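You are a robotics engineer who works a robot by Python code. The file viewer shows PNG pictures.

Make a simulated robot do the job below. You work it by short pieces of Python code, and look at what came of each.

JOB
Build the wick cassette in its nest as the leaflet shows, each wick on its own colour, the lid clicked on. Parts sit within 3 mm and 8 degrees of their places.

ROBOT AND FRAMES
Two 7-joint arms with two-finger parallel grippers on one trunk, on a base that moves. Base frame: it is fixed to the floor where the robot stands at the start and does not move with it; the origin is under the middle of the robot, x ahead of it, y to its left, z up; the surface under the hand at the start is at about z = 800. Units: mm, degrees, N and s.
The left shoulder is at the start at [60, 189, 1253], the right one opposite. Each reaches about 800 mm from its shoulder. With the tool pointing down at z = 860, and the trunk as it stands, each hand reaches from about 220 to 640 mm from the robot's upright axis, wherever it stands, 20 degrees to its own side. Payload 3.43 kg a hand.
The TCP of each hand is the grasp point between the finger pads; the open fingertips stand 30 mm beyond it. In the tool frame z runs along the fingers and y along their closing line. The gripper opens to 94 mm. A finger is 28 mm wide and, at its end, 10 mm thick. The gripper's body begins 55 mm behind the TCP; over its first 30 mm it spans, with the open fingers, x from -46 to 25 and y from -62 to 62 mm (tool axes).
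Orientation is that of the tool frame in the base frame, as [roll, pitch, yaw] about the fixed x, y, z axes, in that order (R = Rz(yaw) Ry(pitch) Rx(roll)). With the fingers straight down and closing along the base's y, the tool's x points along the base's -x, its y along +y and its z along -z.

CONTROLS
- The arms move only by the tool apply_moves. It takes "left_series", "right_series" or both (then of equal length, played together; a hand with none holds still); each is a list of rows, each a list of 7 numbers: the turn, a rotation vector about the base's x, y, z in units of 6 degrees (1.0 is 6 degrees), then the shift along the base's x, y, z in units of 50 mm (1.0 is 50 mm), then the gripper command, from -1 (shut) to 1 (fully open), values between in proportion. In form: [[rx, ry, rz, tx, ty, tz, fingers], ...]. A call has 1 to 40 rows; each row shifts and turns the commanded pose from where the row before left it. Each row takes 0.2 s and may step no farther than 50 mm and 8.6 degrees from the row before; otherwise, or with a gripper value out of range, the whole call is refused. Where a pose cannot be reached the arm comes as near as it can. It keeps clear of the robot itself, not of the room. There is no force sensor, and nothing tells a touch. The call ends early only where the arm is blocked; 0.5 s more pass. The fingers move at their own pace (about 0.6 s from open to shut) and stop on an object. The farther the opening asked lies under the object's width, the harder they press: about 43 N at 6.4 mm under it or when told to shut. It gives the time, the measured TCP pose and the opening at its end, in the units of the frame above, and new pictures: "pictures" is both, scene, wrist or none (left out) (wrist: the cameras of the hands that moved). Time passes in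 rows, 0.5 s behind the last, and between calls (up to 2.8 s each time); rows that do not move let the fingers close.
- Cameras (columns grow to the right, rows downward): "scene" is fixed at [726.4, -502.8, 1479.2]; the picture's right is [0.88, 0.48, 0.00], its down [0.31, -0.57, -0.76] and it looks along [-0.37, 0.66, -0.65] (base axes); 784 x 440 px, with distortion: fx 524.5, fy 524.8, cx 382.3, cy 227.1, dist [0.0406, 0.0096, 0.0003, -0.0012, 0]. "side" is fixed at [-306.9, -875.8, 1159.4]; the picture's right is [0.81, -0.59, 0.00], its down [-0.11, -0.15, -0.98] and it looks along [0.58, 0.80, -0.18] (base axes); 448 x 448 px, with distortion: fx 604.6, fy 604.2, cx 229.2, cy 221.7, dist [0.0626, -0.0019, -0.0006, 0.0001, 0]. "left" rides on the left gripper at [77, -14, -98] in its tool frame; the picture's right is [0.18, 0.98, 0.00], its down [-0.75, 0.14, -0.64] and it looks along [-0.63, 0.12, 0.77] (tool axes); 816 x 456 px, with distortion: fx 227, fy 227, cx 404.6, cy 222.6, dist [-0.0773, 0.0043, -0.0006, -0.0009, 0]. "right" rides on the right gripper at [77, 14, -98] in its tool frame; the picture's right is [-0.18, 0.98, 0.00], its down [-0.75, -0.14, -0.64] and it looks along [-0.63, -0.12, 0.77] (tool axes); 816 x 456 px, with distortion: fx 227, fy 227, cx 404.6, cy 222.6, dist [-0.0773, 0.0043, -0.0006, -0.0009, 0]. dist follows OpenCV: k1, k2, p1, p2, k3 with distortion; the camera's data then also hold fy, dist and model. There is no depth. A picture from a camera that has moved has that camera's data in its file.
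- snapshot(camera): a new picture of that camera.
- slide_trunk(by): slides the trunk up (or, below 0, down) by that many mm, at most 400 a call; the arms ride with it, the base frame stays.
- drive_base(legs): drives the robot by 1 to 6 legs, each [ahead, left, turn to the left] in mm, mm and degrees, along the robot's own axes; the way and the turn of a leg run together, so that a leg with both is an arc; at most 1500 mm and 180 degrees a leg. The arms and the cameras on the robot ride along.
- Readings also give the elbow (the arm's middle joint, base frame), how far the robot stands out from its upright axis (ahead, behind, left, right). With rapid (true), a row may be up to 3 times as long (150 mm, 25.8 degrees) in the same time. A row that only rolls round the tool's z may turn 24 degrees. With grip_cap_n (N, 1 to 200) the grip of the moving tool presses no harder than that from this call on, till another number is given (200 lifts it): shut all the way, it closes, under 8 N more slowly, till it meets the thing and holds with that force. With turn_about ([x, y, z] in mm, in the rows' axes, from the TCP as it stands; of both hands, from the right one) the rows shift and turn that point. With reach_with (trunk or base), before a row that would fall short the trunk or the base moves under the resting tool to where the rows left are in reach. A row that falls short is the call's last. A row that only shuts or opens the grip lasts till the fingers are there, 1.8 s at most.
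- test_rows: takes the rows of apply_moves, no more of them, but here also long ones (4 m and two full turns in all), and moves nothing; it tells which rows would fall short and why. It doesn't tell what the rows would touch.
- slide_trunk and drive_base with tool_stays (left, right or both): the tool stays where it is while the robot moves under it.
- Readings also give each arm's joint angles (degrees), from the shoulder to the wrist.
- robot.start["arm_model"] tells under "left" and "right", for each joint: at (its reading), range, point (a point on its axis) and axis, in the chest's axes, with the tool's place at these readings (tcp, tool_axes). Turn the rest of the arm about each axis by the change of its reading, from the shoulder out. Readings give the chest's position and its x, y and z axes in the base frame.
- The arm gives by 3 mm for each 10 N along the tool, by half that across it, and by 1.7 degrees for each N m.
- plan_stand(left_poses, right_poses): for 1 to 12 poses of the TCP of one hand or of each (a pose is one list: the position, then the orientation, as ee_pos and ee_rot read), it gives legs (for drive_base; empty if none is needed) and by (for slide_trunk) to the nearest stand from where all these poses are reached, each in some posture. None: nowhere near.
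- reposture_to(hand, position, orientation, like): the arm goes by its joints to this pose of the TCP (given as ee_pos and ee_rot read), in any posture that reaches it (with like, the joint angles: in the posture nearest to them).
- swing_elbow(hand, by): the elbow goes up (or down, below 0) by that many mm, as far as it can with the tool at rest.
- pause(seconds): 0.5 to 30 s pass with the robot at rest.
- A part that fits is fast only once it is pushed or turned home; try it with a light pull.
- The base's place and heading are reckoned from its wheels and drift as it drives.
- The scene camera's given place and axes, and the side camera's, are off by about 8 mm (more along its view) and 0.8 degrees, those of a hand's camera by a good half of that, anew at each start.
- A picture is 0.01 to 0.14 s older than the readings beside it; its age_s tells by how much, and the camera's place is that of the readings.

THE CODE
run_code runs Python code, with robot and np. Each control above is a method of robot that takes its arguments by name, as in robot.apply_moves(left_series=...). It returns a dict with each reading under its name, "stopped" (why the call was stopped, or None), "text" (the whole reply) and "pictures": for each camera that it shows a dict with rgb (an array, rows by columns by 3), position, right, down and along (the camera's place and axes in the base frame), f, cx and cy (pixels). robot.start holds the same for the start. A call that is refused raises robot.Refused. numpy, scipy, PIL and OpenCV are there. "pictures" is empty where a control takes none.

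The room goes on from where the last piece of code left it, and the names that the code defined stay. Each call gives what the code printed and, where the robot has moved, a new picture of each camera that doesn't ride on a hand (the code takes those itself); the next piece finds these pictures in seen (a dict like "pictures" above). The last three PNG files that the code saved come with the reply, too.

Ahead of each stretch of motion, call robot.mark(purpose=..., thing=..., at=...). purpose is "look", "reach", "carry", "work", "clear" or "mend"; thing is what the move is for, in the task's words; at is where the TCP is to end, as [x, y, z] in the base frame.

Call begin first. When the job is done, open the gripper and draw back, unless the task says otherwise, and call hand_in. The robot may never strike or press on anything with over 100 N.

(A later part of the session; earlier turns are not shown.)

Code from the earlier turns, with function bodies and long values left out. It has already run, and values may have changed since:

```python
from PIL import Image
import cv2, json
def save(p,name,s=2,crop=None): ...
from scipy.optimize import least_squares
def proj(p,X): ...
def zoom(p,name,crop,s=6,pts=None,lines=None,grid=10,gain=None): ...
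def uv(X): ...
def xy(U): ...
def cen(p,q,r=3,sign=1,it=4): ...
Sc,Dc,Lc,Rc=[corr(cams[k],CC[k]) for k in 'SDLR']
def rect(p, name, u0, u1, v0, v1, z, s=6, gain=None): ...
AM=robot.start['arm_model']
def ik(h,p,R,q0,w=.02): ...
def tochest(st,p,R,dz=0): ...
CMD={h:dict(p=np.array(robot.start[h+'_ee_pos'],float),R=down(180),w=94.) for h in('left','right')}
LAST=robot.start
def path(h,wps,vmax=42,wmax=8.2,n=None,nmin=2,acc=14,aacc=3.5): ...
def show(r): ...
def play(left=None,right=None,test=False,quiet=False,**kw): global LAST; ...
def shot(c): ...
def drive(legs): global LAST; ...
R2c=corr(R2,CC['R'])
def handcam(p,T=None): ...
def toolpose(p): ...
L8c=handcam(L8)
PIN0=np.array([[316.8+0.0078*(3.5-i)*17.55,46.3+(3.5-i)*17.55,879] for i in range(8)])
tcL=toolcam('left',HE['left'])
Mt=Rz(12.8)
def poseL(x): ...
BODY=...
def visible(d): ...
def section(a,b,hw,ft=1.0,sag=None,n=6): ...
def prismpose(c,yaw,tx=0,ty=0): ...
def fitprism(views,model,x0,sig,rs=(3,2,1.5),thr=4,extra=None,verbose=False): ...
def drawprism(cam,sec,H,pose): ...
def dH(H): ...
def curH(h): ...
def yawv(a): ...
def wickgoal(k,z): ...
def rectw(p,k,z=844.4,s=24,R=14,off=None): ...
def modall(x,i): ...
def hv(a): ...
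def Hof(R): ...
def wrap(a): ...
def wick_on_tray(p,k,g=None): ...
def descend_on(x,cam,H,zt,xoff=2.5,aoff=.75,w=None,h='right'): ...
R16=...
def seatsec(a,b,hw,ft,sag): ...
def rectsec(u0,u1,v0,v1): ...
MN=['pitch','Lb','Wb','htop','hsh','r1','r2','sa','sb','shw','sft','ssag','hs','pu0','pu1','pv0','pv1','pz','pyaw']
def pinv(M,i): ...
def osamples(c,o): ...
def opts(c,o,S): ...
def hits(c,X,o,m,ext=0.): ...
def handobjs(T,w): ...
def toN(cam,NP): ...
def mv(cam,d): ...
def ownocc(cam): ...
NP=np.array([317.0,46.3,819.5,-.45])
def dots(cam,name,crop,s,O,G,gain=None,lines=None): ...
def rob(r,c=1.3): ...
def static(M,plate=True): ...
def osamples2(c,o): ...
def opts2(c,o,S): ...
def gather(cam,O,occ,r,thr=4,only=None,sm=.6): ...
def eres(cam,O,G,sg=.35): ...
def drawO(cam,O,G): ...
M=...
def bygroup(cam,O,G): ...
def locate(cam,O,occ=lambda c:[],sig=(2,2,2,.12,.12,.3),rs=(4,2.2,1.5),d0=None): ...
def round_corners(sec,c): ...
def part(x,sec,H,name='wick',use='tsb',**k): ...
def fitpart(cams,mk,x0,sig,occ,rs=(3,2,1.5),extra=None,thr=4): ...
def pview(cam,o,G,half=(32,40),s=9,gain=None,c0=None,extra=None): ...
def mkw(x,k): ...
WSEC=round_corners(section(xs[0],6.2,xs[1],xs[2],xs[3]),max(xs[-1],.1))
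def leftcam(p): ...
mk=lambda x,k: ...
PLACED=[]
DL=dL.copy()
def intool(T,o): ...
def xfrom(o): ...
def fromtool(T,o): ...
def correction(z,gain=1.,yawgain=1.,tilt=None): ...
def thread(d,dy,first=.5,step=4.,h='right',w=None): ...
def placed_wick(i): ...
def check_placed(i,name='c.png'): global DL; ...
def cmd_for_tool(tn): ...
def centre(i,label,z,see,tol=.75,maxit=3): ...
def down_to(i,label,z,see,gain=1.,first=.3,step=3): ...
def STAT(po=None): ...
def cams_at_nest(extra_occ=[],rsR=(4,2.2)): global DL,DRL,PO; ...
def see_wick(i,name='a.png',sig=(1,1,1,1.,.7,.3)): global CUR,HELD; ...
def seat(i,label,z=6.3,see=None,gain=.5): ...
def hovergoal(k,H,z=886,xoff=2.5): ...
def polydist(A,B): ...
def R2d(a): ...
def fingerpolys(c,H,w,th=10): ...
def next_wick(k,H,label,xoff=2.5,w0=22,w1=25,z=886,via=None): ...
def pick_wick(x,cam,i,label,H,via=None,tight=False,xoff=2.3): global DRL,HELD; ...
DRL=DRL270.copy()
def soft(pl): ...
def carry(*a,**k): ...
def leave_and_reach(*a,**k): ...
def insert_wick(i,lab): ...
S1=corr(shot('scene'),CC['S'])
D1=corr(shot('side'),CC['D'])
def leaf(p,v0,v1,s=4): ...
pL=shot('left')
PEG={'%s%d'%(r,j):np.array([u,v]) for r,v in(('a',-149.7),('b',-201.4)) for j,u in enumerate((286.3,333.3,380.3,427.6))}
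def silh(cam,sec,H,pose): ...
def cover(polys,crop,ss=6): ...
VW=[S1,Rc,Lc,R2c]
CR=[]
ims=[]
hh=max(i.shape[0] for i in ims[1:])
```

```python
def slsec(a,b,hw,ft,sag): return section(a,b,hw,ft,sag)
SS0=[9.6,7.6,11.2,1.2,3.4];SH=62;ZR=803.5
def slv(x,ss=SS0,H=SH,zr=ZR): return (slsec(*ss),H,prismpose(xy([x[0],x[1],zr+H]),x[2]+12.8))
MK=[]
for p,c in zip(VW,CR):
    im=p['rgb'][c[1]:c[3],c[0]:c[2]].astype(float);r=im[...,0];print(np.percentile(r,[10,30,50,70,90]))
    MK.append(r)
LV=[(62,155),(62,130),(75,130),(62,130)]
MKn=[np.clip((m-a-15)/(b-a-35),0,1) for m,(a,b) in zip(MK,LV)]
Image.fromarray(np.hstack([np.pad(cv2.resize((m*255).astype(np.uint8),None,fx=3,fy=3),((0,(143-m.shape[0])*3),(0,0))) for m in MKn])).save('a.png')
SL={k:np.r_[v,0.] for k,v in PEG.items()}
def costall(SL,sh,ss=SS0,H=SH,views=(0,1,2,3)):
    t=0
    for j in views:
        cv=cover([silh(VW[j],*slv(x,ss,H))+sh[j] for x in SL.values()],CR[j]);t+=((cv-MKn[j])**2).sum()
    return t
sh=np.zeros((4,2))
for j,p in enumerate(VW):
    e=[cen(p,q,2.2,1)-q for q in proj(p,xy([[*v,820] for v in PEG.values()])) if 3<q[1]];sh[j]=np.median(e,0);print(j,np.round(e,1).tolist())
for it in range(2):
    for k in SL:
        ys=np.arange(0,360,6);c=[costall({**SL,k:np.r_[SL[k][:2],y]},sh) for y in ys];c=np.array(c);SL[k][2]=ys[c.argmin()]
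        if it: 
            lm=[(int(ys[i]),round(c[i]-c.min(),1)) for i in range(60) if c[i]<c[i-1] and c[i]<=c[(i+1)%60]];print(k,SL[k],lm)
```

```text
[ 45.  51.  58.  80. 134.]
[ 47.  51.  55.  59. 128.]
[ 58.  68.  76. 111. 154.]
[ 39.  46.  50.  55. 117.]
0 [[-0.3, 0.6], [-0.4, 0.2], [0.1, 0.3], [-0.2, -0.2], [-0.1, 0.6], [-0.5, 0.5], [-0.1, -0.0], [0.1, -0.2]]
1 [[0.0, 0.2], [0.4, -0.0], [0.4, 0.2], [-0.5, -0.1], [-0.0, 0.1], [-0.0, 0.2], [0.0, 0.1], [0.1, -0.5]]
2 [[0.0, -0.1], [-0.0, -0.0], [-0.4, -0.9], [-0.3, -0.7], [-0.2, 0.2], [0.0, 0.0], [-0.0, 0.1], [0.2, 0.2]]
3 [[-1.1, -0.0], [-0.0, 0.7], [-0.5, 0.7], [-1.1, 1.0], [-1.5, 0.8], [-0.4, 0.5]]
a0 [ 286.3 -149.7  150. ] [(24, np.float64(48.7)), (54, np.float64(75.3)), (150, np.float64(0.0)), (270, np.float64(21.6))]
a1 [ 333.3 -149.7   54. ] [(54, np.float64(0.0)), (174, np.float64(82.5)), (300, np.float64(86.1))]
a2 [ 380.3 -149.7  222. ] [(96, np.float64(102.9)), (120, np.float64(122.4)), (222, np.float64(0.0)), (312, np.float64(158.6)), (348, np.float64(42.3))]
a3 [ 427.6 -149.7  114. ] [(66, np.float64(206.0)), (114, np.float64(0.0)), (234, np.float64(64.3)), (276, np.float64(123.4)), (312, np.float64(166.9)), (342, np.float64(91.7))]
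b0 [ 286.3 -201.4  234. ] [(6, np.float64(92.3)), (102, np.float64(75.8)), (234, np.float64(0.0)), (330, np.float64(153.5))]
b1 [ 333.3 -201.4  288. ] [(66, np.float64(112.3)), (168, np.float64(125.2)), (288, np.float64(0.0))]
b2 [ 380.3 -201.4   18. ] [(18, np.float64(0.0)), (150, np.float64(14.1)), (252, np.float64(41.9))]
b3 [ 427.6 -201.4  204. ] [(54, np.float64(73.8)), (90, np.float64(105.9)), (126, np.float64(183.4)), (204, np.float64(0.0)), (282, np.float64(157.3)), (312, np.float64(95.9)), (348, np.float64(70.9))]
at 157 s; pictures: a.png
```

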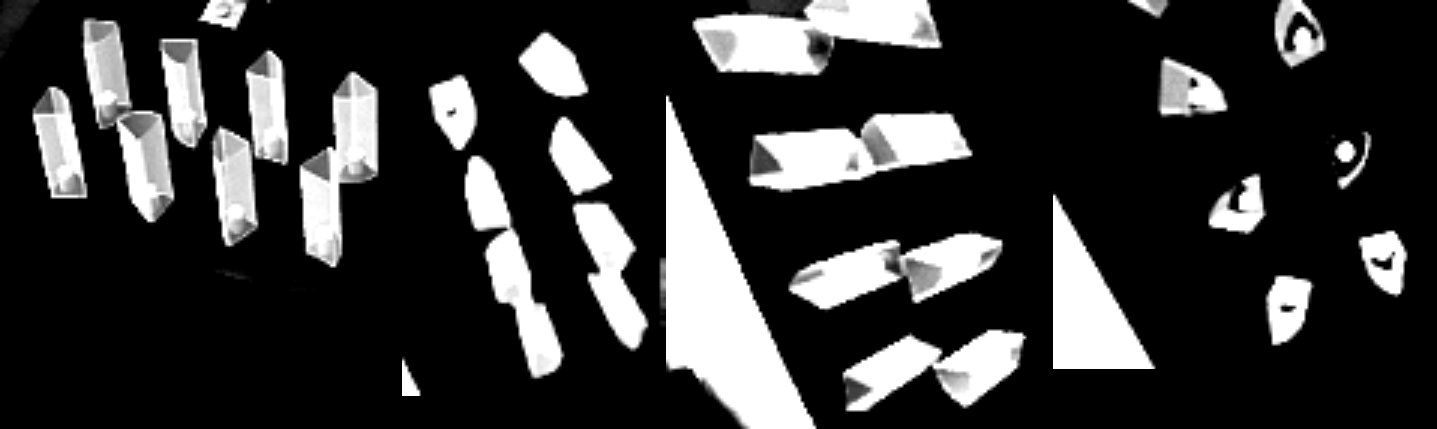

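```python
KS=list(SL);VW=[S1,Rc,Lc,R2c,D1];sh=np.vstack([sh[:4],[0,0]])
def shcam(p,s): return dict(p,cx=p['cx']+s[0],cy=p['cy']+s[1])
def slo(x,ss,H,zr,**k):
    sec,H,pose=slv(x,ss,H,zr);return dict(n='sl',sec=sec,H=H,pose=pose,use='obs',step=1.5,**k)
def unpack(z): return z[:5],z[5],z[6],z[7:31].reshape(8,3),z[31:].reshape(-1,2)
z=np.r_[SS0,SH,ZR,np.array([SL[k] for k in KS]).ravel(),sh.ravel()];z0=z.copy()
sg=np.r_[1.5,1.5,1.5,.5,1,4,2,np.tile([1.5,1.5,20],8),np.full(10,.7)]
def fitall(z,rs=(2.2,1.6,1.3)):
    for r in rs:
        ss,H,zr,X,s=unpack(z);O=[slo(x,ss,H,zr) for x in X];GS=[gather(shcam(p,s[j]),O,[],r,thr=8) for j,p in enumerate(VW)]
        def f(z):
            ss,H,zr,X,s=unpack(z);O=[slo(x,ss,H,zr) for x in X]
            return np.concatenate([rob(eres(shcam(p,s[j]),O,GS[j]))*.7 for j,p in enumerate(VW)]+[(z-z0)/sg])
        S=least_squares(f,z,max_nfev=10);z=S.x
    return z,GS,S
z,GS,S=fitall(z);ss,H,zr,X,s=unpack(z);print(ss,H,zr,'\n',X,'\n',s,S.cost)
O=[slo(x,ss,H,zr) for x in X]
zoom(shcam(S1,s[0]),'a.png',(245,270,385,370),9,gain=(0,1.2),lines=sum([drawprism(shcam(S1,s[0]),o['sec'],o['H'],o['pose'])[:2] for o in O],[]));
zoom(R2c,'b.png',(310,0,440,125),8,gain=(0,1.4),lines=sum([drawprism(shcam(R2c,s[3]),o['sec'],o['H'],o['pose'])[:2] for o in O],[]));
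zoom(Lc,'c.png',(185,0,310,145),7,gain=(0,1.2),lines=sum([drawprism(shcam(Lc,s[2]),o['sec'],o['H'],o['pose'])[:2] for o in O],[]));
```

```text
[10.09  8.36 11.45  1.37  3.96] 66.43806703580387 806.5117457203386 
 [[ 286.58 -149.81  151.27]
 [ 333.43 -149.68   53.69]
 [ 380.77 -149.33  215.93]
 [ 427.69 -149.3   116.14]
 [ 286.79 -201.63  231.04]
 [ 333.8  -201.52  291.17]
 [ 380.84 -201.54   19.83]
 [ 427.97 -201.23  200.14]] 
 [[ 0.1   0.01]
 [ 0.11 -0.19]
 [ 0.32  0.08]
 [-0.31  0.45]
 [-0.03  0.42]] 189.2864235893996
at 157 s; pictures: a.png, b.png, c.png
```

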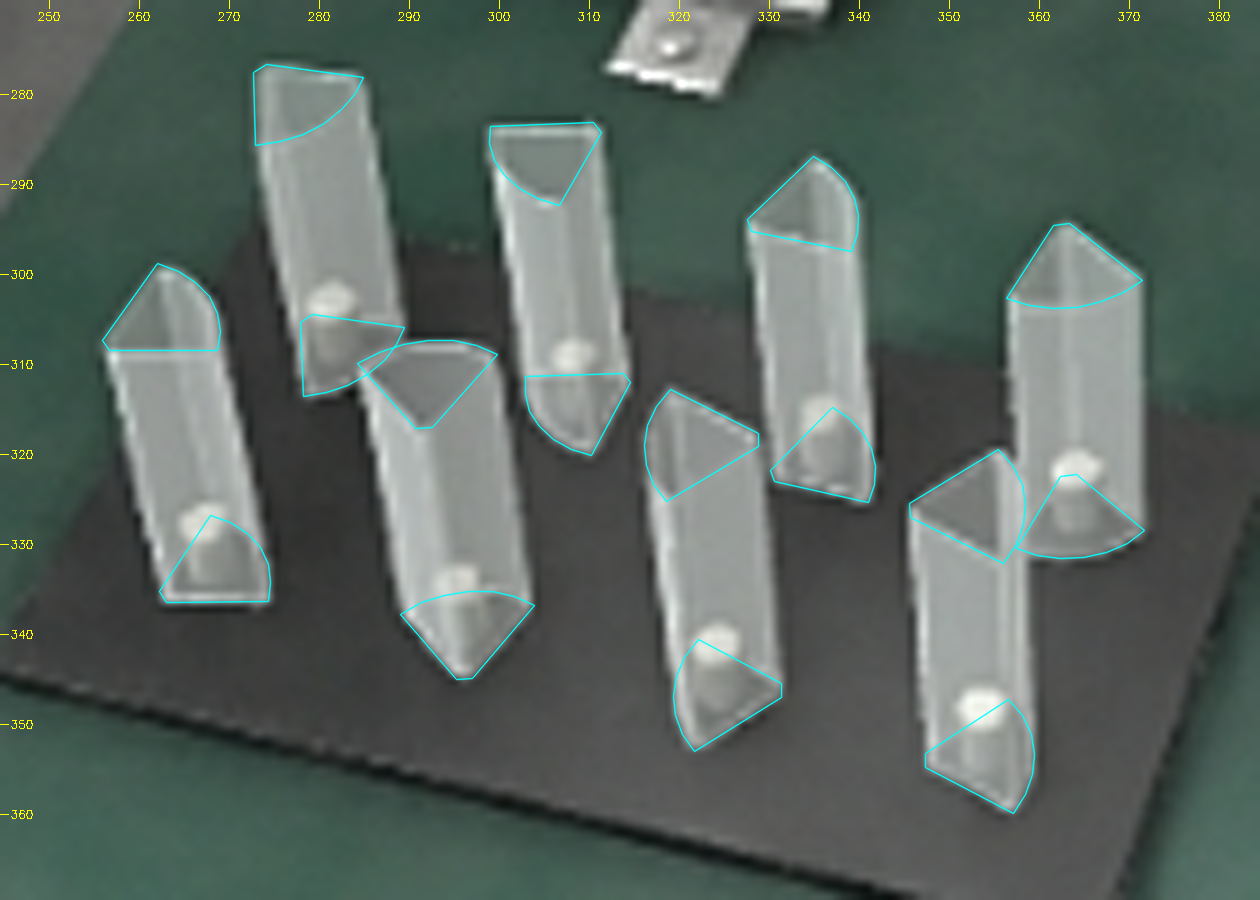

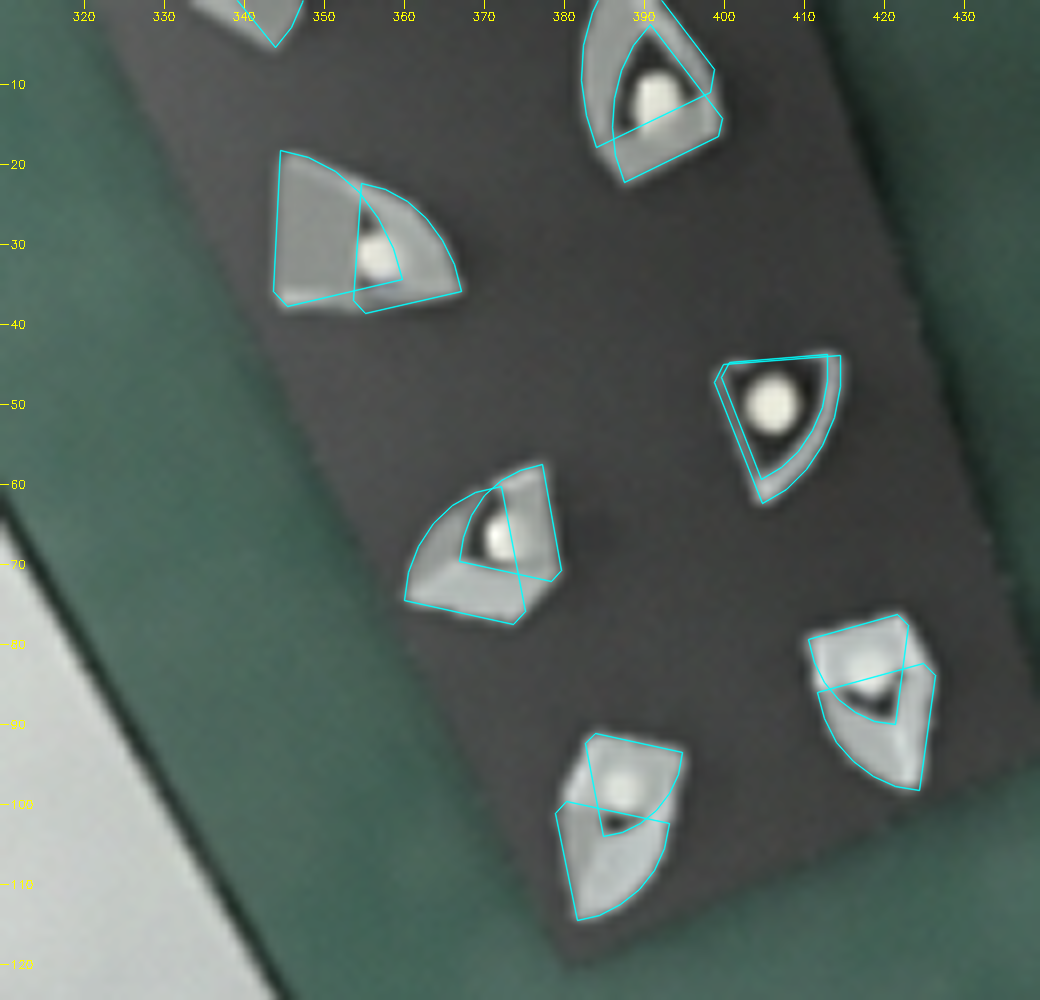

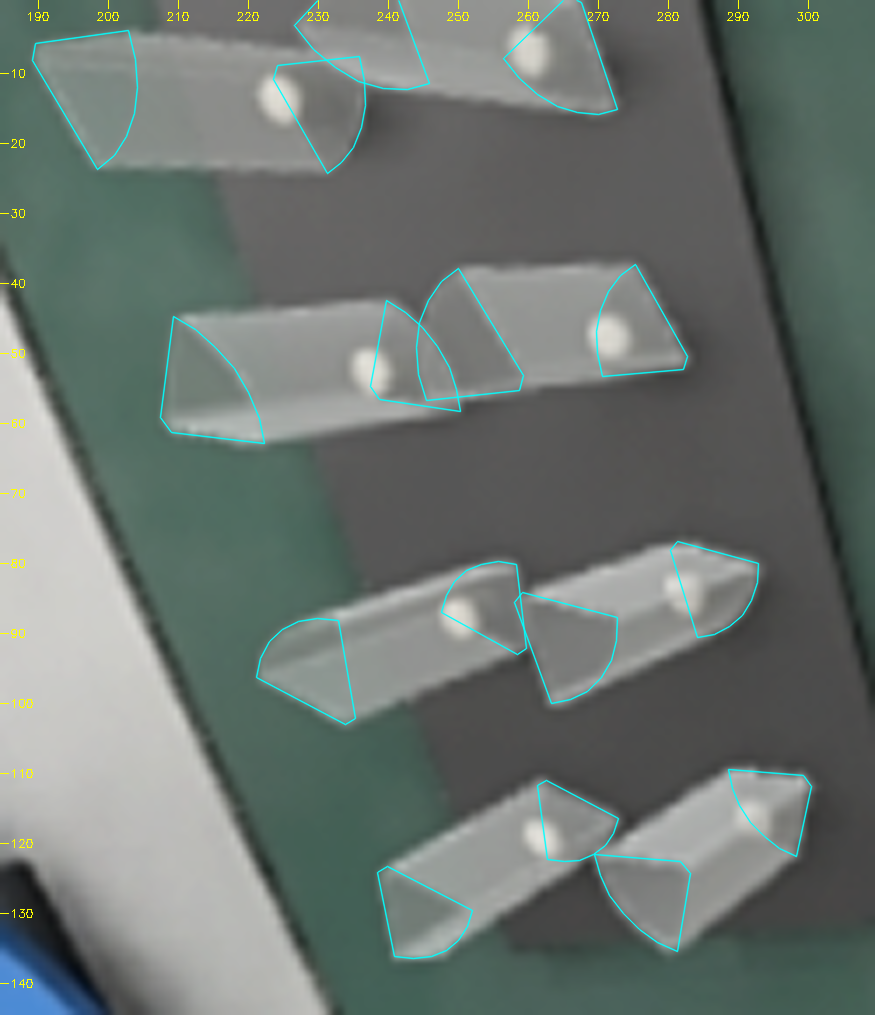

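```python
SLW={k:X[j].copy() for j,k in enumerate(KS)};SSEC0=ss.copy()
for h in('left','right'): print(h,[j['range'] for j in robot.start['arm_model'][h]['joints']] if 'joints' in robot.start['arm_model'][h] else robot.start['arm_model'][h].keys())
print({k:v for k,v in LAST.items() if k not in('pictures','text')})
```

```text
left dict_keys(['at', 'range', 'point', 'axis', 'slides', 'tcp', 'tool_axes'])
right dict_keys(['at', 'range', 'point', 'axis', 'slides', 'tcp', 'tool_axes'])
{'stopped': None, 'time_s': 156.9, 'left_ee_pos': [156.7, 283.3, 911.9], 'left_ee_rot': [-179.9, -0.2, -152.2], 'left_gripper_width': 46.0, 'left_joint angles': [-5.9, 24.0, 57.6, 105.4, -0.4, -6.7, -5.9], 'left_elbow': [153.9, 283.1, 1388.6], 'right_ee_pos': [312.4, 50.7, 880.5], 'right_ee_rot': [-180.0, 0.0, -77.5], 'right_gripper_width': 13.3, 'right_joint angles': [-20.9, 51.7, 28.7, 123.4, -0.1, -23.9, -41.5], 'right_elbow': [351.1, 116.2, 1347.7], "right joints allow a turn about the tool's z of": [210.0, -130.0], 'trunk travel left (down, up)': [-829.0, 161.0], 'robot x, y, heading': [44.0, -28.7, 39.9], 'stands out': [402.0, 252.0, 265.0, 273.0], 'chest position': [44.3, -26.6, 1257.9], 'chest axes': [[0.7656, 0.6433, -0.0014], [-0.6433, 0.7656, -0.0003], [0.0008, 0.0011, 1.0]]}
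at 157 s; pictures: none, as the robot has not moved
```

```python
print(AM['right']['range'],AM['left']['range'])
for k in ['Lc','L1c','L2c','L8c','L7','L10c']:
    p=globals()[k];print(k,uv(p['position']).round(),proj(p,xy([[218,322,810],[375,322,810],[413,163,810],[413,318,810]])).round().tolist())
zoom(S1,'a.png',(330,135,445,220),11)
Image.fromarray(np.hstack([rect(p,None,205,445,150,350,811,s=3.4) for p in (L8c,Lc)])).save('b.png')
zoom(L8c,'c.png',(380,0,560,190),5);
```

```text
[[-129.0, 129.0], [-18.0, 155.0], [-26.0, 95.0], [2.0, 147.0], [-164.0, 164.0], [-115.0, 55.0], [-172.0, 172.0]] [[-129.0, 129.0], [-18.0, 155.0], [-26.0, 95.0], [2.0, 147.0], [-164.0, 164.0], [-115.0, 55.0], [-172.0, 172.0]]
Lc [ 340.   35. 1196.] [[629.0, -56.0], [594.0, 72.0], [489.0, 96.0], [583.0, 98.0]]
L1c [ 532.  208. 1229.] [[185.0, -83.0], [299.0, -79.0], [325.0, 60.0], [328.0, -71.0]]
L2c [ 701.  253. 1228.] [[88.0, -46.0], [182.0, -44.0], [225.0, 77.0], [207.0, -41.0]]
L8c [ 274.  363. 1217.] [[358.0, 46.0], [442.0, 107.0], [409.0, 187.0], [458.0, 122.0]]
L7 [ 605.  200. 1218.] [[138.0, 11.0], [223.0, -25.0], [289.0, 90.0], [248.0, -30.0]]
L10c [303. 124. 948.] [[7979.0, 38142.0], [-1608158.0, 3513299.0], [634.0, 15.0], [-164257382.0, 256295989.0]]
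at 157 s; pictures: a.png, b.png, c.png
```

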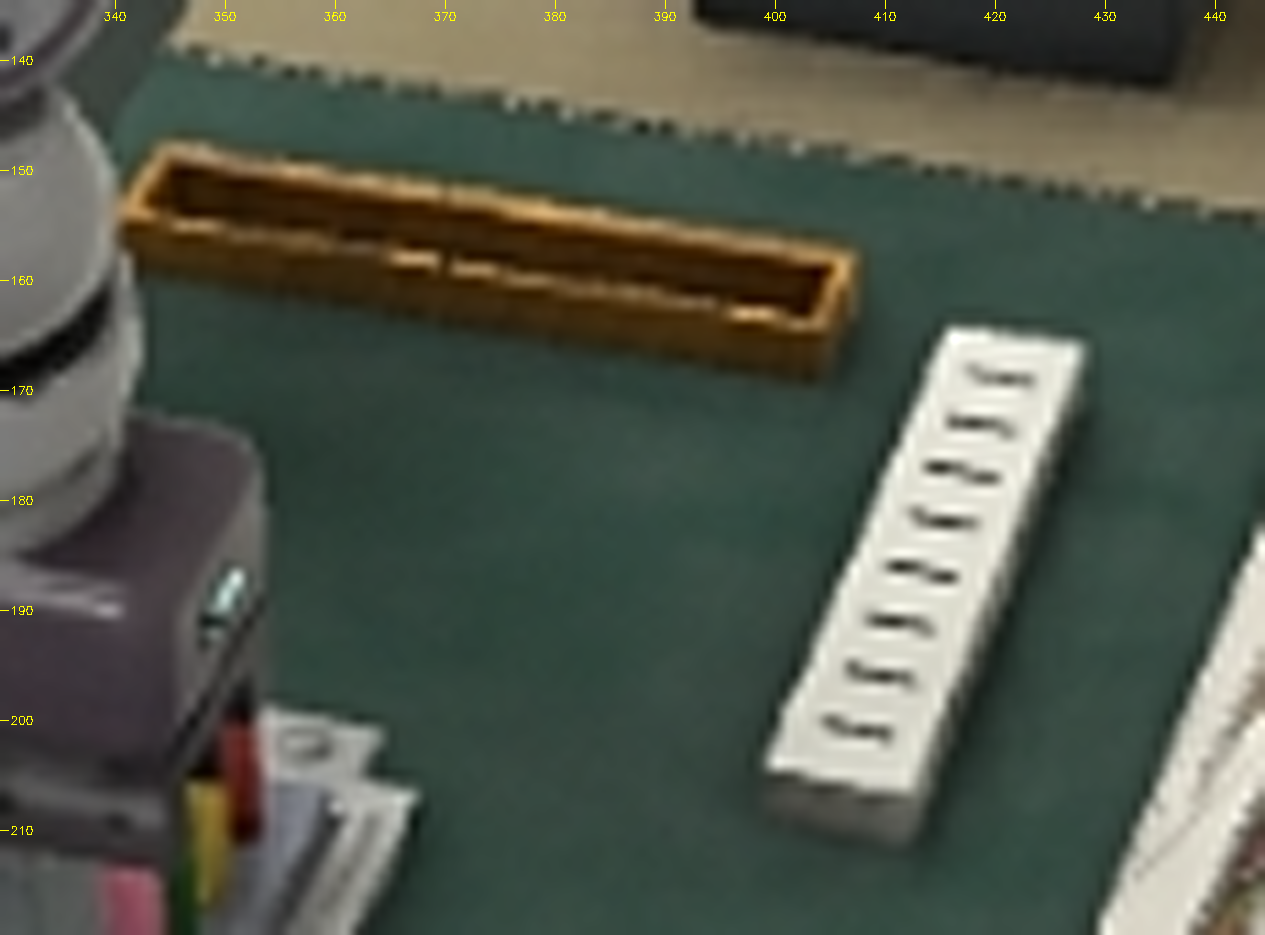

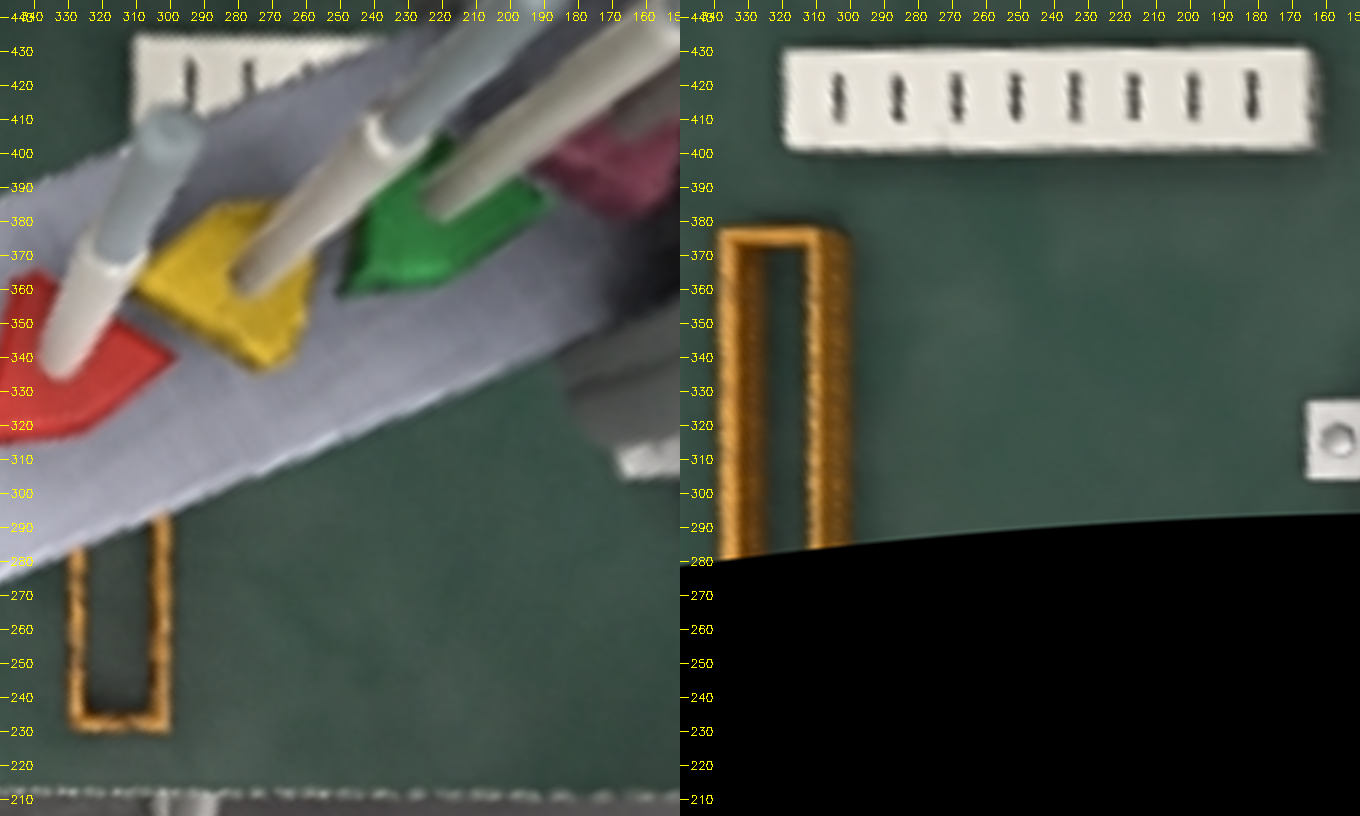

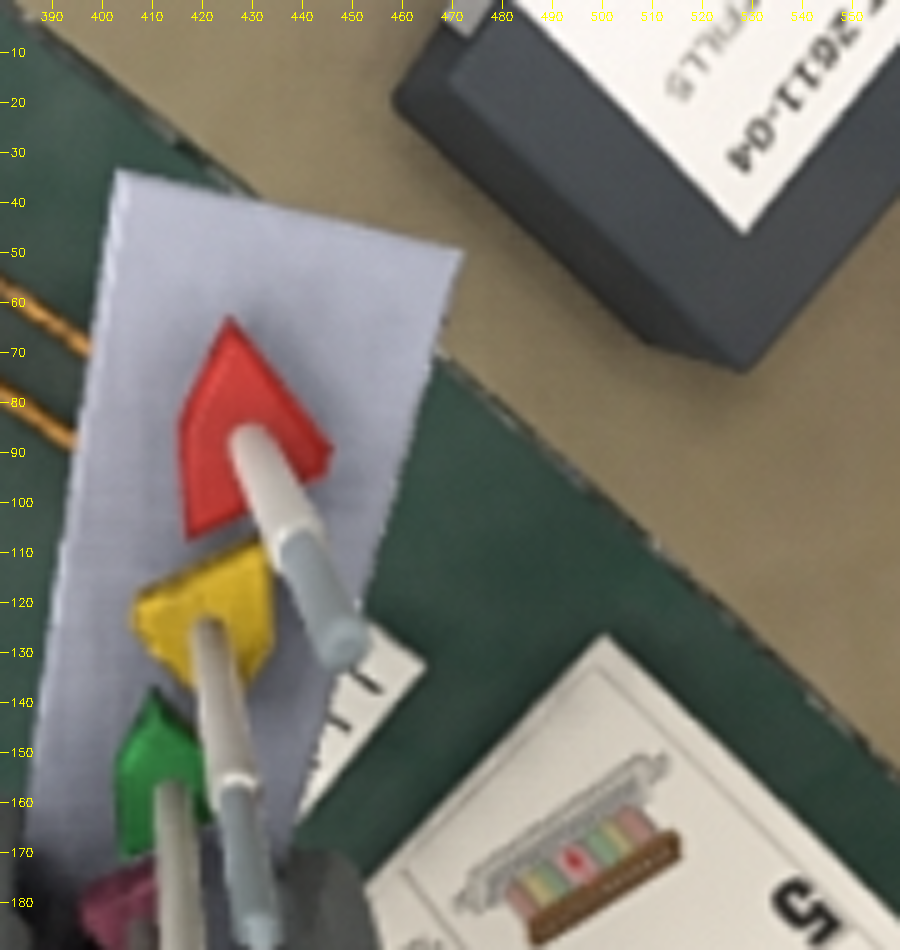

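```python
print(BODY.min(0),BODY.max(0),len(BODY));print(PIN0[[0,7]]);print(np.round(BODY).tolist())
from scipy.optimize import minimize
def score2(x,full=False):
    p,R=poseL(x);B=uv(BODY@R.T+p)
    clr=np.min(np.hypot(B[:,0]-317,np.clip(B[:,1],-200,108)-B[:,1])-np.where(B[:,2]>900,55,40))
    low=B[:,2].min()-800
    P=np.array([[317,46.3+pinv(M,i),819.5+46] for i in range(8)])
    X=xy(np.vstack([P+[0,0,50],P-[0,0,46],P[:1]+[0,25,-46],P[7:]+[-30,-35,-58],P[:1]+[-30,35,-58],P[7:]+[0,-14,50]]));d=(X-p)@R
    vis=visible(d).mean()
    d=(xy(P)-p)@R;a=proj(tcL,d);bv=proj(tcL,(xy(P+[0,1,0])-p)@R)-a;bz=proj(tcL,(xy(P+[0,0,1])-p)@R)-a;bu=proj(tcL,(xy(P+[1,0,0])-p)@R)-a;nz=np.linalg.norm(bz,axis=1);bz/=nz[:,None]
    s=np.abs(bv[:,0]*bz[:,1]-bv[:,1]*bz[:,0]);su=(bu[:,0]*bz[:,1]-bu[:,1]*bz[:,0])
    if full: return s.round(2),su.round(2),nz.round(2),round(clr),round(low),vis,uv(p+R@tcL['position'])
    return s.min()*.7+s.mean()*.3-max(0,40-clr)*.1-max(0,30-low)*.1-(1-vis)*10-.3*np.abs(su/s).max()
print(score2(np.r_[217,241,912,0,0,195+12.8-12.8],True) if False else '')
print(Mt,np.round(poseL([0,0,0,0,0,195])[1],2),np.round(dH(195),2))
rng=np.random.default_rng(0)
for H0 in (90,135,180,225,270):
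    best=None
    for k in range(5):
        x0=np.r_[170+rng.normal()*10,46-75*np.sin(np.radians(H0))+rng.normal()*50,850+rng.normal()*10,H0]
        f=lambda x:-score2([x[0],x[1],x[2],0,0,x[3]])
        r=minimize(f,x0,method='Nelder-Mead',options=dict(maxfev=350,initial_simplex=x0+np.vstack([np.zeros(4),np.diag([20,30,20,15])])))
        if best is None or r.fun<best.fun: best=r
    xb=best.x;print(H0,xb.round(),round(-best.fun,2),score2([xb[0],xb[1],xb[2],0,0,xb[3]],True))
print(score2([217,241,912,0,0,195],True))
```

```text
[ -46.  -48. -245.] [100.  48.  30.] 40
[[317.28 107.72 879.  ]
 [316.32 -15.13 879.  ]]
[[-14.0, -12.0, -55.0], [-14.0, -12.0, 30.0], [-14.0, 12.0, -55.0], [-14.0, 12.0, 30.0], [14.0, -12.0, -55.0], [14.0, -12.0, 30.0], [14.0, 12.0, -55.0], [14.0, 12.0, 30.0], [-25.0, -48.0, -112.0], [-25.0, -48.0, -55.0], [-25.0, 48.0, -112.0], [-25.0, 48.0, -55.0], [25.0, -48.0, -112.0], [25.0, -48.0, -55.0], [25.0, 48.0, -112.0], [25.0, 48.0, -55.0], [-46.0, -18.0, -110.0], [-46.0, -18.0, -70.0], [-46.0, 18.0, -110.0], [-46.0, 18.0, -70.0], [-25.0, -18.0, -110.0], [-25.0, -18.0, -70.0], [-25.0, 18.0, -110.0], [-25.0, 18.0, -70.0], [60.0, -32.0, -125.0], [60.0, -32.0, -85.0], [60.0, 4.0, -125.0], [60.0, 4.0, -85.0], [100.0, -32.0, -125.0], [100.0, -32.0, -85.0], [100.0, 4.0, -125.0], [100.0, 4.0, -85.0], [-42.0, -42.0, -245.0], [-42.0, -42.0, -160.0], [-42.0, 42.0, -245.0], [-42.0, 42.0, -160.0], [42.0, -42.0, -245.0], [42.0, -42.0, -160.0], [42.0, 42.0, -245.0], [42.0, 42.0, -160.0]]

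[[ 0.98 -0.22  0.  ]
 [ 0.22  0.98  0.  ]
 [ 0.    0.    1.  ]] [[-0.88 -0.47 -0.  ]
 [-0.47  0.88  0.  ]
 [ 0.    0.   -1.  ]] [[-0.88 -0.47 -0.  ]
 [-0.47  0.88  0.  ]
 [ 0.    0.   -1.  ]]
90 [168. -63. 850.  71.] 4.409852526754565e+78 (array([6.82e+03, 1.18e+80, 5.76e+03, 1.35e+02, 1.42e+01, 4.88e+00, 3.45e+00, 2.73e+00]), array([ 6.14e+03,  7.83e+09, -1.89e+03, -3.58e+01, -2.40e+00, -3.00e-01,  2.10e-01,  5.00e-01]), array([5.85e+05, 4.81e+15, 2.69e+05, 3.09e+03, 1.73e+02, 1.84e+01, 4.02e+00, 2.44e+00]), 41, 20, np.float64(0.15), array([178.5 ,  12.36, 947.24]))
135 [169. -24. 902. 102.] 1.21 (array([1.69, 1.69, 1.67, 1.61, 1.53, 1.44, 1.33, 1.22]), array([-0.56, -0.4 , -0.24, -0.08,  0.07,  0.21,  0.32,  0.41]), array([1.44, 1.39, 1.32, 1.25, 1.18, 1.12, 1.07, 1.02]), 40, 72, np.float64(1.0), array([139.3 ,  46.31, 999.75]))
180 [126. -20. 924.  95.] 1.11 (array([1.51, 1.5 , 1.47, 1.43, 1.37, 1.3 , 1.22, 1.13]), array([-0.38, -0.25, -0.13, -0.01,  0.1 ,  0.2 ,  0.28,  0.35]), array([1.27, 1.22, 1.18, 1.13, 1.08, 1.03, 0.99, 0.95]), 86, 94, np.float64(1.0), array([ 104.18,   52.84, 1021.28]))
225 [162. 117. 921. 237.] 1.12 (array([1.14, 1.23, 1.32, 1.41, 1.48, 1.53, 1.56, 1.56]), array([-0.37, -0.28, -0.18, -0.06,  0.07,  0.21,  0.36,  0.51]), array([0.9 , 0.94, 0.99, 1.04, 1.1 , 1.16, 1.23, 1.29]), 44, 91, np.float64(1.0), array([ 132.82,   46.44, 1018.94]))
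270 [186. 213. 856. 272.] 1.8772586795583915e+86 (array([9.95e+00, 9.18e+01, 4.30e+03, 5.01e+87, 4.51e+03, 1.40e+02, 1.79e+01, 4.71e+00]), array([ 3.15e+00,  4.65e+01,  3.31e+03, -2.03e+09, -3.11e+03, -1.28e+02, -1.96e+01, -5.95e+00]), array([1.31e+02, 2.95e+03, 4.05e+05, 1.24e+12, 2.35e+05, 5.72e+03, 6.28e+02, 1.29e+02]), 40, 26, np.float64(0.0), array([203.32, 138.24, 953.57]))
(array([1.12, 1.09, 1.06, 1.01, 0.96, 0.91, 0.86, 0.81]), array([0.68, 0.77, 0.85, 0.91, 0.97, 1.01, 1.04, 1.06]), array([1.03, 1.07, 1.11, 1.15, 1.17, 1.19, 1.2 , 1.21]), 58, 82, np.float64(0.9), array([ 148.44,  207.81, 1009.69]))
at 157 s; pictures: none, as the robot has not moved
```

```python
st=np.array([44.0,-28.7,39.9]);st2=st+np.r_[-130*np.cos(np.radians(st[2])),-130*np.sin(np.radians(st[2])),0];print(uv([*st2[:2],0]))
def tst(h,u,H,q0,nm):
    q,e=ik(h,*tochest(st2,xy(u),dH(H)),np.array(q0,float));print(nm,H,q.round(),round(e,1))
PLAN=[('b2',-90),('a2',90),('a1',-90),('b3',90),('b1',-90),('a3',90),('b0',-90),('a0',90)]
for k,s_ in PLAN:
    H=(SLW[k][2]+s_-90)%360+90
    for z_ in(885,975): tst('right',[SLW[k][0]-3,SLW[k][1]-7,z_],round(H),[0,45,10,125,0,-10,-40+(270-H)*0],k)
for v in(106,-14):
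    for z_ in(897,975): tst('right',[317,v,z_],270,[0,45,10,125,0,-10,-40],'nest')
tst('left',[162,117,921],237,[-5,24,57,105,0,-6,-5],'obs')
for H in(180,0): tst('left',[300,312,835],H,[-5,24,17,105,0,-6,-5],'band')
for H in(270,90):
    tst('left',[412,235,835],H,[-5,24,17,105,0,-6,-5],'lid');tst('left',[317,46,850],H,[-5,24,17,105,0,-6,-5],'nest')
for x_ in ([162,117,921,0,0,237],[165,112,915,0,0,240],[168,115,912,0,0,245],[168,120,908,0,0,250]): print(x_,score2(x_,True))
```

```text
[-79.18 -96.96   0.  ]
b2 290 [ 22.  51.  24. 105. -32.   0. -72.] 0.0
b2 290 [  22.   44.    6.  123.   -0.    7. -104.] 0.1
a2 306 [ 13.  57.  13. 110. -36.   0. -76.] 0.0
a2 306 [  13.   44.    6.  121.   -0.    8. -111.] 0.1
a1 324 [ 10.  34.  53.  93. -44.   0. -84.] 0.0
a1 324 [ 10.  42.   6. 132. -44.   0. -84.] 0.0
b3 290 [  22.   62.    6.  105.   -0.    7. -105.] 0.1
b3 290 [  22.   48.    3.  114.   -0.   15. -105.] 0.0
b1 201 [ 21.  56.  14. 121.   0. -11. -15.] 0.0
b1 201 [ 21.  35.  18. 127.  12.  -0. -27.] 0.0
a3 206 [ 14.  63.   5. 104.  -0.   8. -13.] 0.0
a3 206 [ 14.  49.   3. 112.  -0.  16. -13.] 0.0
b0 141 [ 20.  55.  19. 127.   0. -21.  46.] 0.0
b0 141 [ 20.  37.  14. 139.   0. -10.  46.] 0.0
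a0 241 [  7.  55.  18. 126.   0. -19. -41.] 0.0
a0 241 [  7.  38.  13. 137.   0.  -8. -41.] 0.0
nest 270 [-26.  67.   0.  93.   0.  20. -37.] 0.0
nest 270 [-26.  56.  -1.  99.   0.  26. -37.] 0.0
nest 270 [-14.  58.   8. 111.   0.   3. -49.] 0.0
nest 270 [-14.  46.   5. 119.   0.  11. -49.] 0.0
obs 237 [-23.  30.  46. 104.  29.   0.  24.] 0.0
band 180 [  0.  76.  10.  68.  -0.  26. -27.] 0.0
band 0 [  0.  76.  10.  68.   0.  26. 153.] 0.0
lid 270 [-12.  98.  -5.  37.   0.  50.  75.] 0.1
nest 270 [-34.  68.  15.  77.   0.  20.  97.] 0.0
lid 90 [ -12.   98.   -5.   37.    0.   50. -105.] 0.1
nest 90 [-34.  68.  15.  77.   0.  20. -83.] 0.0
[162, 117, 921, 0, 0, 237] (array([1.14, 1.24, 1.33, 1.41, 1.48, 1.54, 1.57, 1.57]), array([-0.37, -0.29, -0.18, -0.06,  0.07,  0.21,  0.36,  0.51]), array([0.91, 0.94, 0.99, 1.04, 1.1 , 1.16, 1.23, 1.29]), 44, 91, np.float64(0.9), array([ 133.26,   46.46, 1018.69]))
[165, 112, 915, 0, 0, 240] (array([1.16, 1.27, 1.38, 1.47, 1.56, 1.62, 1.66, 1.67]), array([-0.43, -0.35, -0.25, -0.12,  0.02,  0.18,  0.34,  0.5 ]), array([0.95, 0.99, 1.04, 1.09, 1.16, 1.23, 1.3 , 1.37]), 42, 85, np.float64(0.85), array([ 139.99,   40.05, 1012.69]))
[168, 115, 912, 0, 0, 245] (array([1.25, 1.37, 1.49, 1.6 , 1.69, 1.75, 1.78, 1.78]), array([-0.48, -0.39, -0.27, -0.13,  0.03,  0.21,  0.4 ,  0.58]), array([1.  , 1.05, 1.11, 1.17, 1.25, 1.32, 1.4 , 1.48]), 40, 82, np.float64(0.85), array([ 149.36,   41.15, 1009.69]))
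[168, 120, 908, 0, 0, 250] (array([1.36, 1.5 , 1.63, 1.74, 1.83, 1.88, 1.9 , 1.96]), array([-0.52, -0.41, -0.27, -0.11,  0.08,  0.28,  0.49,  0.71]), array([1.08, 1.14, 1.21, 1.28, 1.36, 1.45, 1.54, 1.75]), 42, 78, np.float64(0.75), array([ 155.86,   44.8 , 1005.69]))
at 157 s; pictures: none, as the robot has not moved
```

```python
def predL(x):
    p,R=poseL(x);L=[]
    for i in range(8):
        for dv in(-11,11):
            L.append(proj(tcL,(xy([[317,46.3+pinv(M,i)+dv,819.5+z_] for z_ in(0,30,66,100)])-p)@R))
    L.append(proj(tcL,(xy([[317+a,46.3+b,806.8] for a,b in((-34,-95),(26,-95),(26,95),(-34,95),(-34,-95))])-p)@R));return L
ims=[zoom(pL,None,(0,0,460,456),1.5,lines=predL(x_),grid=50) for x_ in ([162,112,921,0,0,237],[160,112,924,0,0,245])]
Image.fromarray(np.hstack(ims)).save('a.png')
print(score2([162,112,921,0,0,237],True),score2([160,112,924,0,0,245],True),sep='\n')
st2=np.r_[xy([-50,-50,0])[:2],17+12.8]
for k,s_ in PLAN:
    H=(SLW[k][2]+s_-90)%360+90
    for z_ in(885,975): tst('right',[SLW[k][0]-3,SLW[k][1]-7,z_],round(H),[10,45,10,125,0,-10,190-H],k)
tst('left',[162,112,921],240,[-25,44,17,125,0,-6,55],'obs')
tst('left',[412,235,835],270,[-5,24,17,105,0,-6,65],'lid');tst('left',[317,46,850],270,[-5,24,17,105,0,-6,65],'nest')
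```

```text
(array([1.11, 1.21, 1.3 , 1.39, 1.46, 1.52, 1.56, 1.57]), array([-0.39, -0.31, -0.22, -0.1 ,  0.03,  0.17,  0.32,  0.47]), array([0.9 , 0.93, 0.98, 1.02, 1.08, 1.15, 1.21, 1.28]), 43, 91, np.float64(0.95), array([ 133.26,   41.46, 1018.69]))
(array([1.17, 1.28, 1.38, 1.48, 1.57, 1.63, 1.66, 1.67]), array([-0.45, -0.37, -0.27, -0.14,  0.  ,  0.16,  0.33,  0.49]), array([0.92, 0.96, 1.01, 1.07, 1.13, 1.2 , 1.27, 1.34]), 48, 94, np.float64(0.9), array([ 141.36,   38.15, 1021.69]))
b2 290 [  16.   59.   10.  114.    0.   -3. -109.] 0.0
b2 290 [  16.   43.    7.  124.   -0.    6. -109.] 0.0
a2 306 [   7.   59.   10.  113.    0.   -2. -116.] 0.0
a2 306 [   7.   44.    6.  123.   -0.    7. -116.] 0.0
a1 324 [   5.   56.   14.  121.    0.  -11. -132.] 0.0
a1 324 [   5.   40.   10.  131.    0.   -1. -132.] 0.0
b3 290 [  16.   62.    6.  106.   -0.    6. -109.] 0.0
b3 290 [  16.   48.    3.  114.   -0.   14. -109.] 0.0
b1 201 [ 16.  56.  15. 122.   0. -12. -20.] 0.0
b1 201 [ 16.  40.  10. 132.   0.  -2. -20.] 0.0
a3 206 [  8.  62.   6. 105.  -0.   7. -17.] 0.0
a3 206 [  8.  48.   3. 114.  -0.  15. -17.] 0.0
b0 141 [ 16.  55.  20. 127.   0. -22.  40.] 0.0
b0 141 [ 16.  37.  14. 140.   0. -11.  40.] 0.0
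a0 241 [  3.  55.  19. 127.  -0. -21. -47.] 0.0
a0 241 [  3.  38.  13. 139.  -0. -10. -47.] 0.0
obs 240 [-27.  45.  24. 131.  -0. -19.  70.] 0.0
lid 270 [-6. 77. 10. 66.  0. 27. 79.] 0.0
nest 270 [-33.  61.  21.  88.   0.   9. 105.] 0.0
at 157 s; pictures: a.png
```

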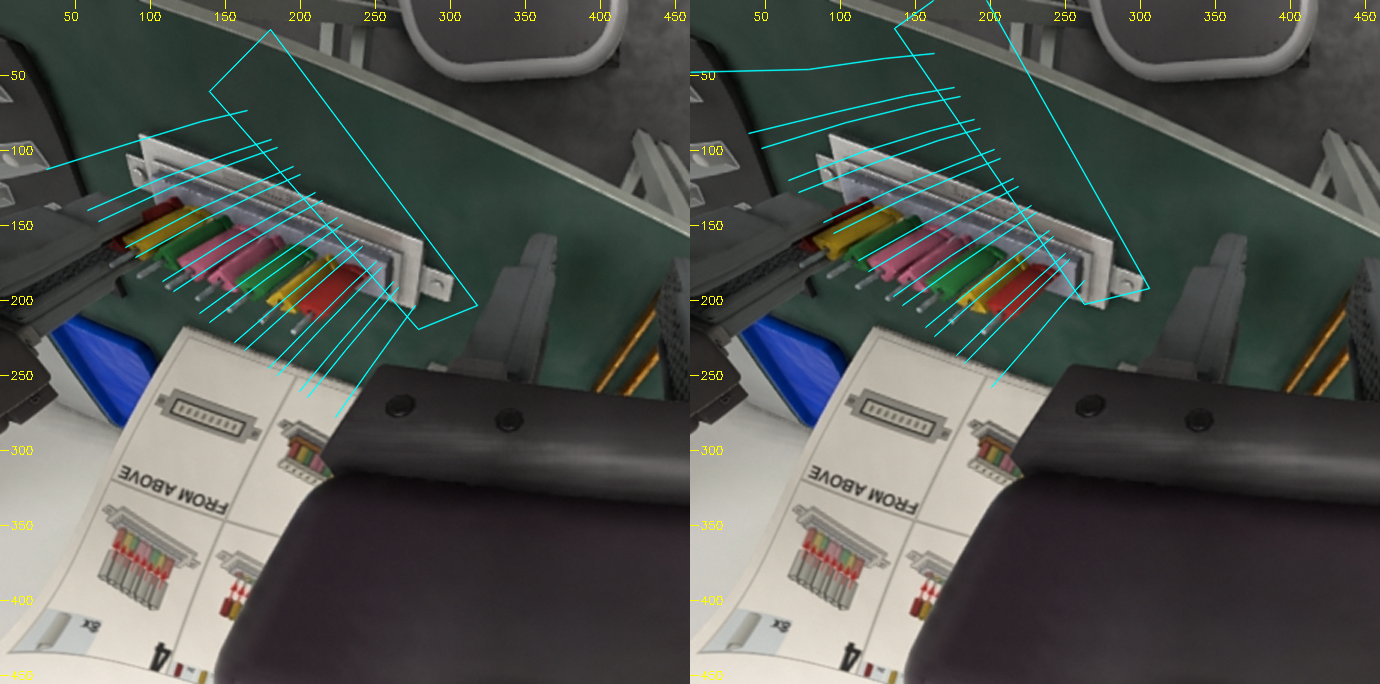

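```python
PLACED.append(placed_wick(7))
c=CMD['right'];p0=c['p'].copy()
pr=[(p0,c['R'],20)];CMD['right']['w']=20
pr+=path('right',[(p0+[0,0,50],None,22)],vmax=22,acc=10)
robot.mark(purpose='clear',thing='second red wick on its seat',at=pr[-1][0].tolist());play(right=pr)
check_placed(7)
T0={h:(np.array(LAST[h+'_ee_pos'])-CMD[h]['p']) for h in CMD}
robot.mark(purpose='reach',thing='sleeves on the rack',at=xy([230,-78,931]).tolist())
r=drive([[-84,22,-10]])
print(T0, r['text'][:400])
```

```text
t 158.7 stopped None
  left uv [215.7 241.6 911.9] -cmd [-2.3  1.6 -0.1] rot-cmd [-0.18  0.13  0.  ] w 46.0 q [-5.9, 24.0, 57.5, 105.3, -0.4, -6.6, -5.9]
  right uv [315.9 -21.2 930.8] -cmd [-1.8 -1.9 -0.8] rot-cmd [-0.02  0.1   0.15] w 24.6 q [-20.9, 41.7, 26.4, 131.0, -0.2, -19.1, -41.4]
placed 7 [ 0.31  0.22  0.23 -5.   -0.06  0.15] sd [0.2  0.22 0.25 1.61 0.35 0.32]
[ 44.  -28.7  39.9] -> [-41.8 -57.5  29.8]
t 161.1 stopped None
  left uv [174.9 195.8 913.5] -cmd [1.1 1.  1.5] rot-cmd [-0.19  0.26  0.1 ] w 46.0 q [-5.9, 24.0, 57.5, 105.3, -0.4, -6.6, -5.9]
  right uv [229.4 -79.3 930.7] -cmd [ 2.8 -1.3 -0.9] rot-cmd [-0.2   0.09  0.35] w 22.6 q [-21.1, 41.6, 26.3, 131.1, 0.2, -18.9, -41.5]
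{'left': array([-2.61,  1.07, -0.1 ]), 'right': array([-1.37, -2.27, -0.81])} time_s: 161.1
left_ee_pos: [127.2, 229.7, 913.5]
left_ee_rot: [-179.9, -0.3, -162.2]
left_gripper_width: 46.0
left_joint angles: [-5.9, 24.0, 57.5, 105.3, -0.4, -6.6, -5.9]
left_elbow: [129.3, 226.8, 1389.7]
right_ee_pos: [241.3, -26.5, 930.7]
right_ee_rot: [179.9, -0.2, -87.4]
right_gripper_width: 22.6
right_joint angles: [-21.1, 41.6, 26.3, 131.1, 0.2, -18.9, -41.5]
right_elbow: [273.5, 14.9, 14
at 161 s; pictures: scene, side, c.png
```

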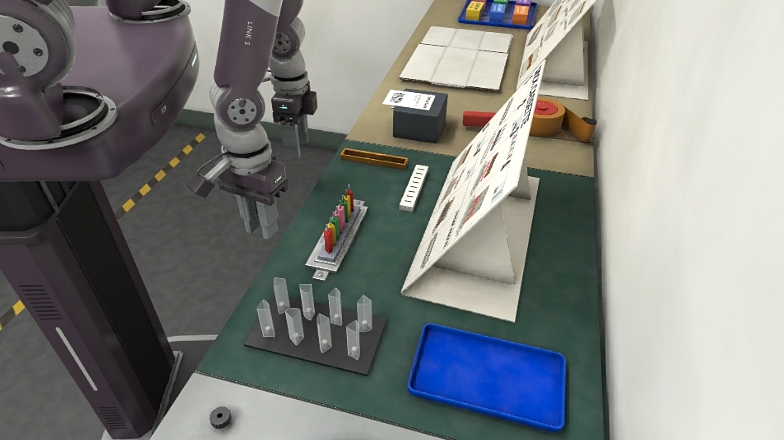

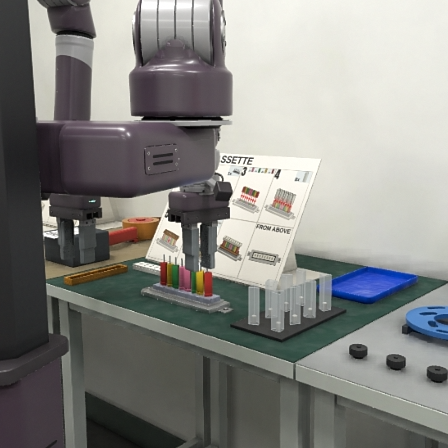

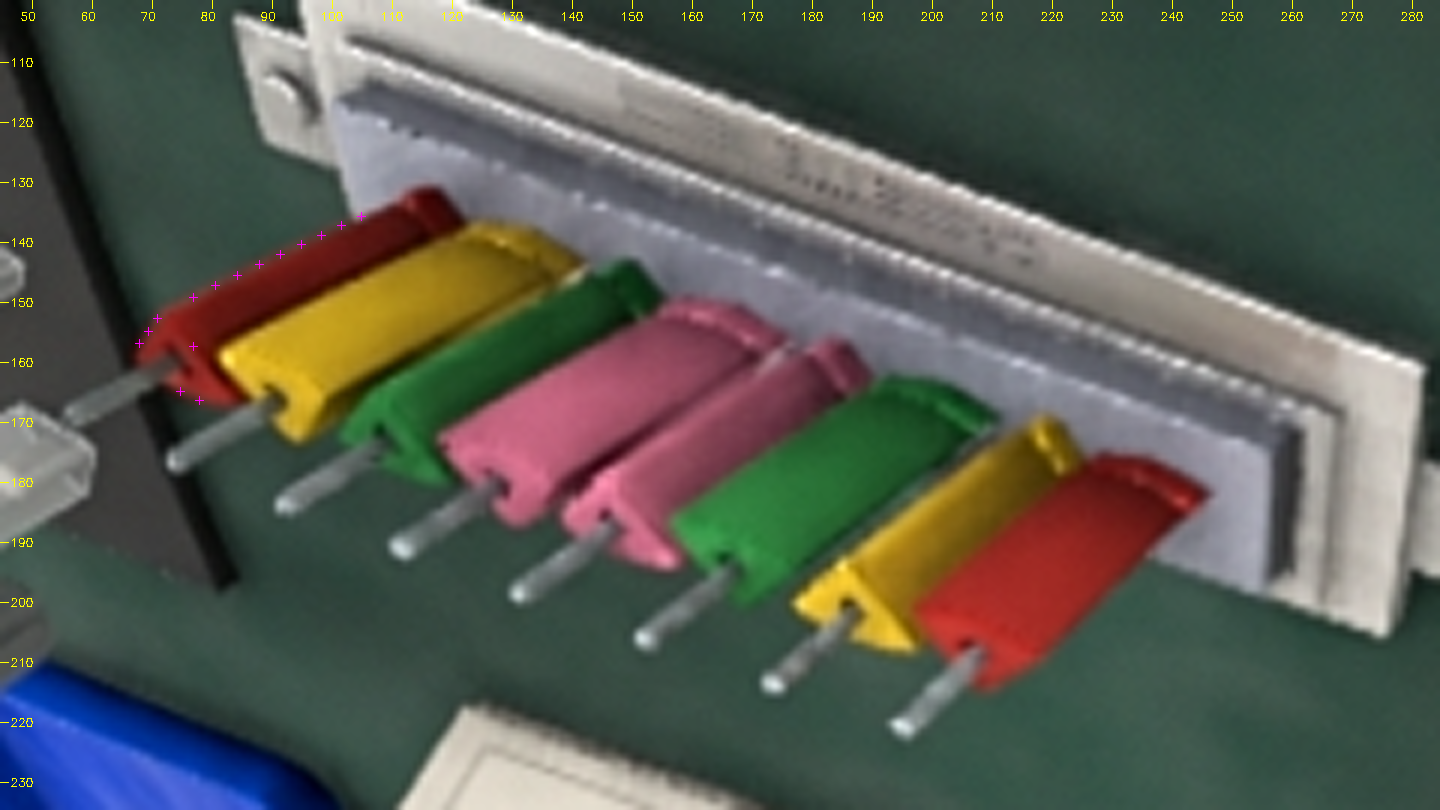

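```python
pR=shot('right');pL=shot('left');R20,L20=pR,pL
for h,p in(('right',pR),('left',pL)):
    T=toolpose(p);print(h,uv(T[0]),Hof(T[1]),curH(h));CMD[h]['p']=T[0].copy()
O=STAT()
for nm,p,d0 in(('R',pR,DRL),('L',pL,DL)):
    c,d,G,sd=locate(toN(handcam(p),NP),O,occ=lambda c:PLACED,sig=(4,4,2,.12,.12,.4),rs=(6,4,2.2,1.5),d0=d0*[1,1,1,0,0,1]);print(nm,d,sd,bygroup(c,O,G),'before',d0)
    q=proj(c,[[0,0,20]])[0].astype(int);zoom(c,'a.png' if nm=='R' else 'b.png',(max(q[0]-130,0),max(q[1]-90,0),max(q[0]-130,0)+260,max(q[1]-90,0)+180),5,pts=drawO(c,O,G)[::2])
    if nm=='R': dRnew=d
    else: dLnew=d
```

```text
right [229.23 -78.79 931.22] 259.8224808997459 259.45000000000005
left [174.97 195.27 912.92] 185.10271412461756 184.89999999999995
R [ 1.38  2.03 -0.68  0.01  0.   -0.38] [0.77 0.82 1.61 0.12 0.12 0.28] {'base': (3, 0.09), 'plate': (31, 0.07)} before [-0.04  3.11 -0.   -0.01  0.   -0.19]
L [ 2.54  1.94  0.98 -0.02  0.01 -0.21] [0.72 0.65 0.71 0.11 0.12 0.22] {'base': (35, 0.62), 'plate': (47, 0.1), 'seat': (26, 0.17), 'pin': (19, 0.17)} before [ 0.02  3.28  2.18 -0.08  0.   -0.26]
at 161 s; pictures: a.png, b.png
```

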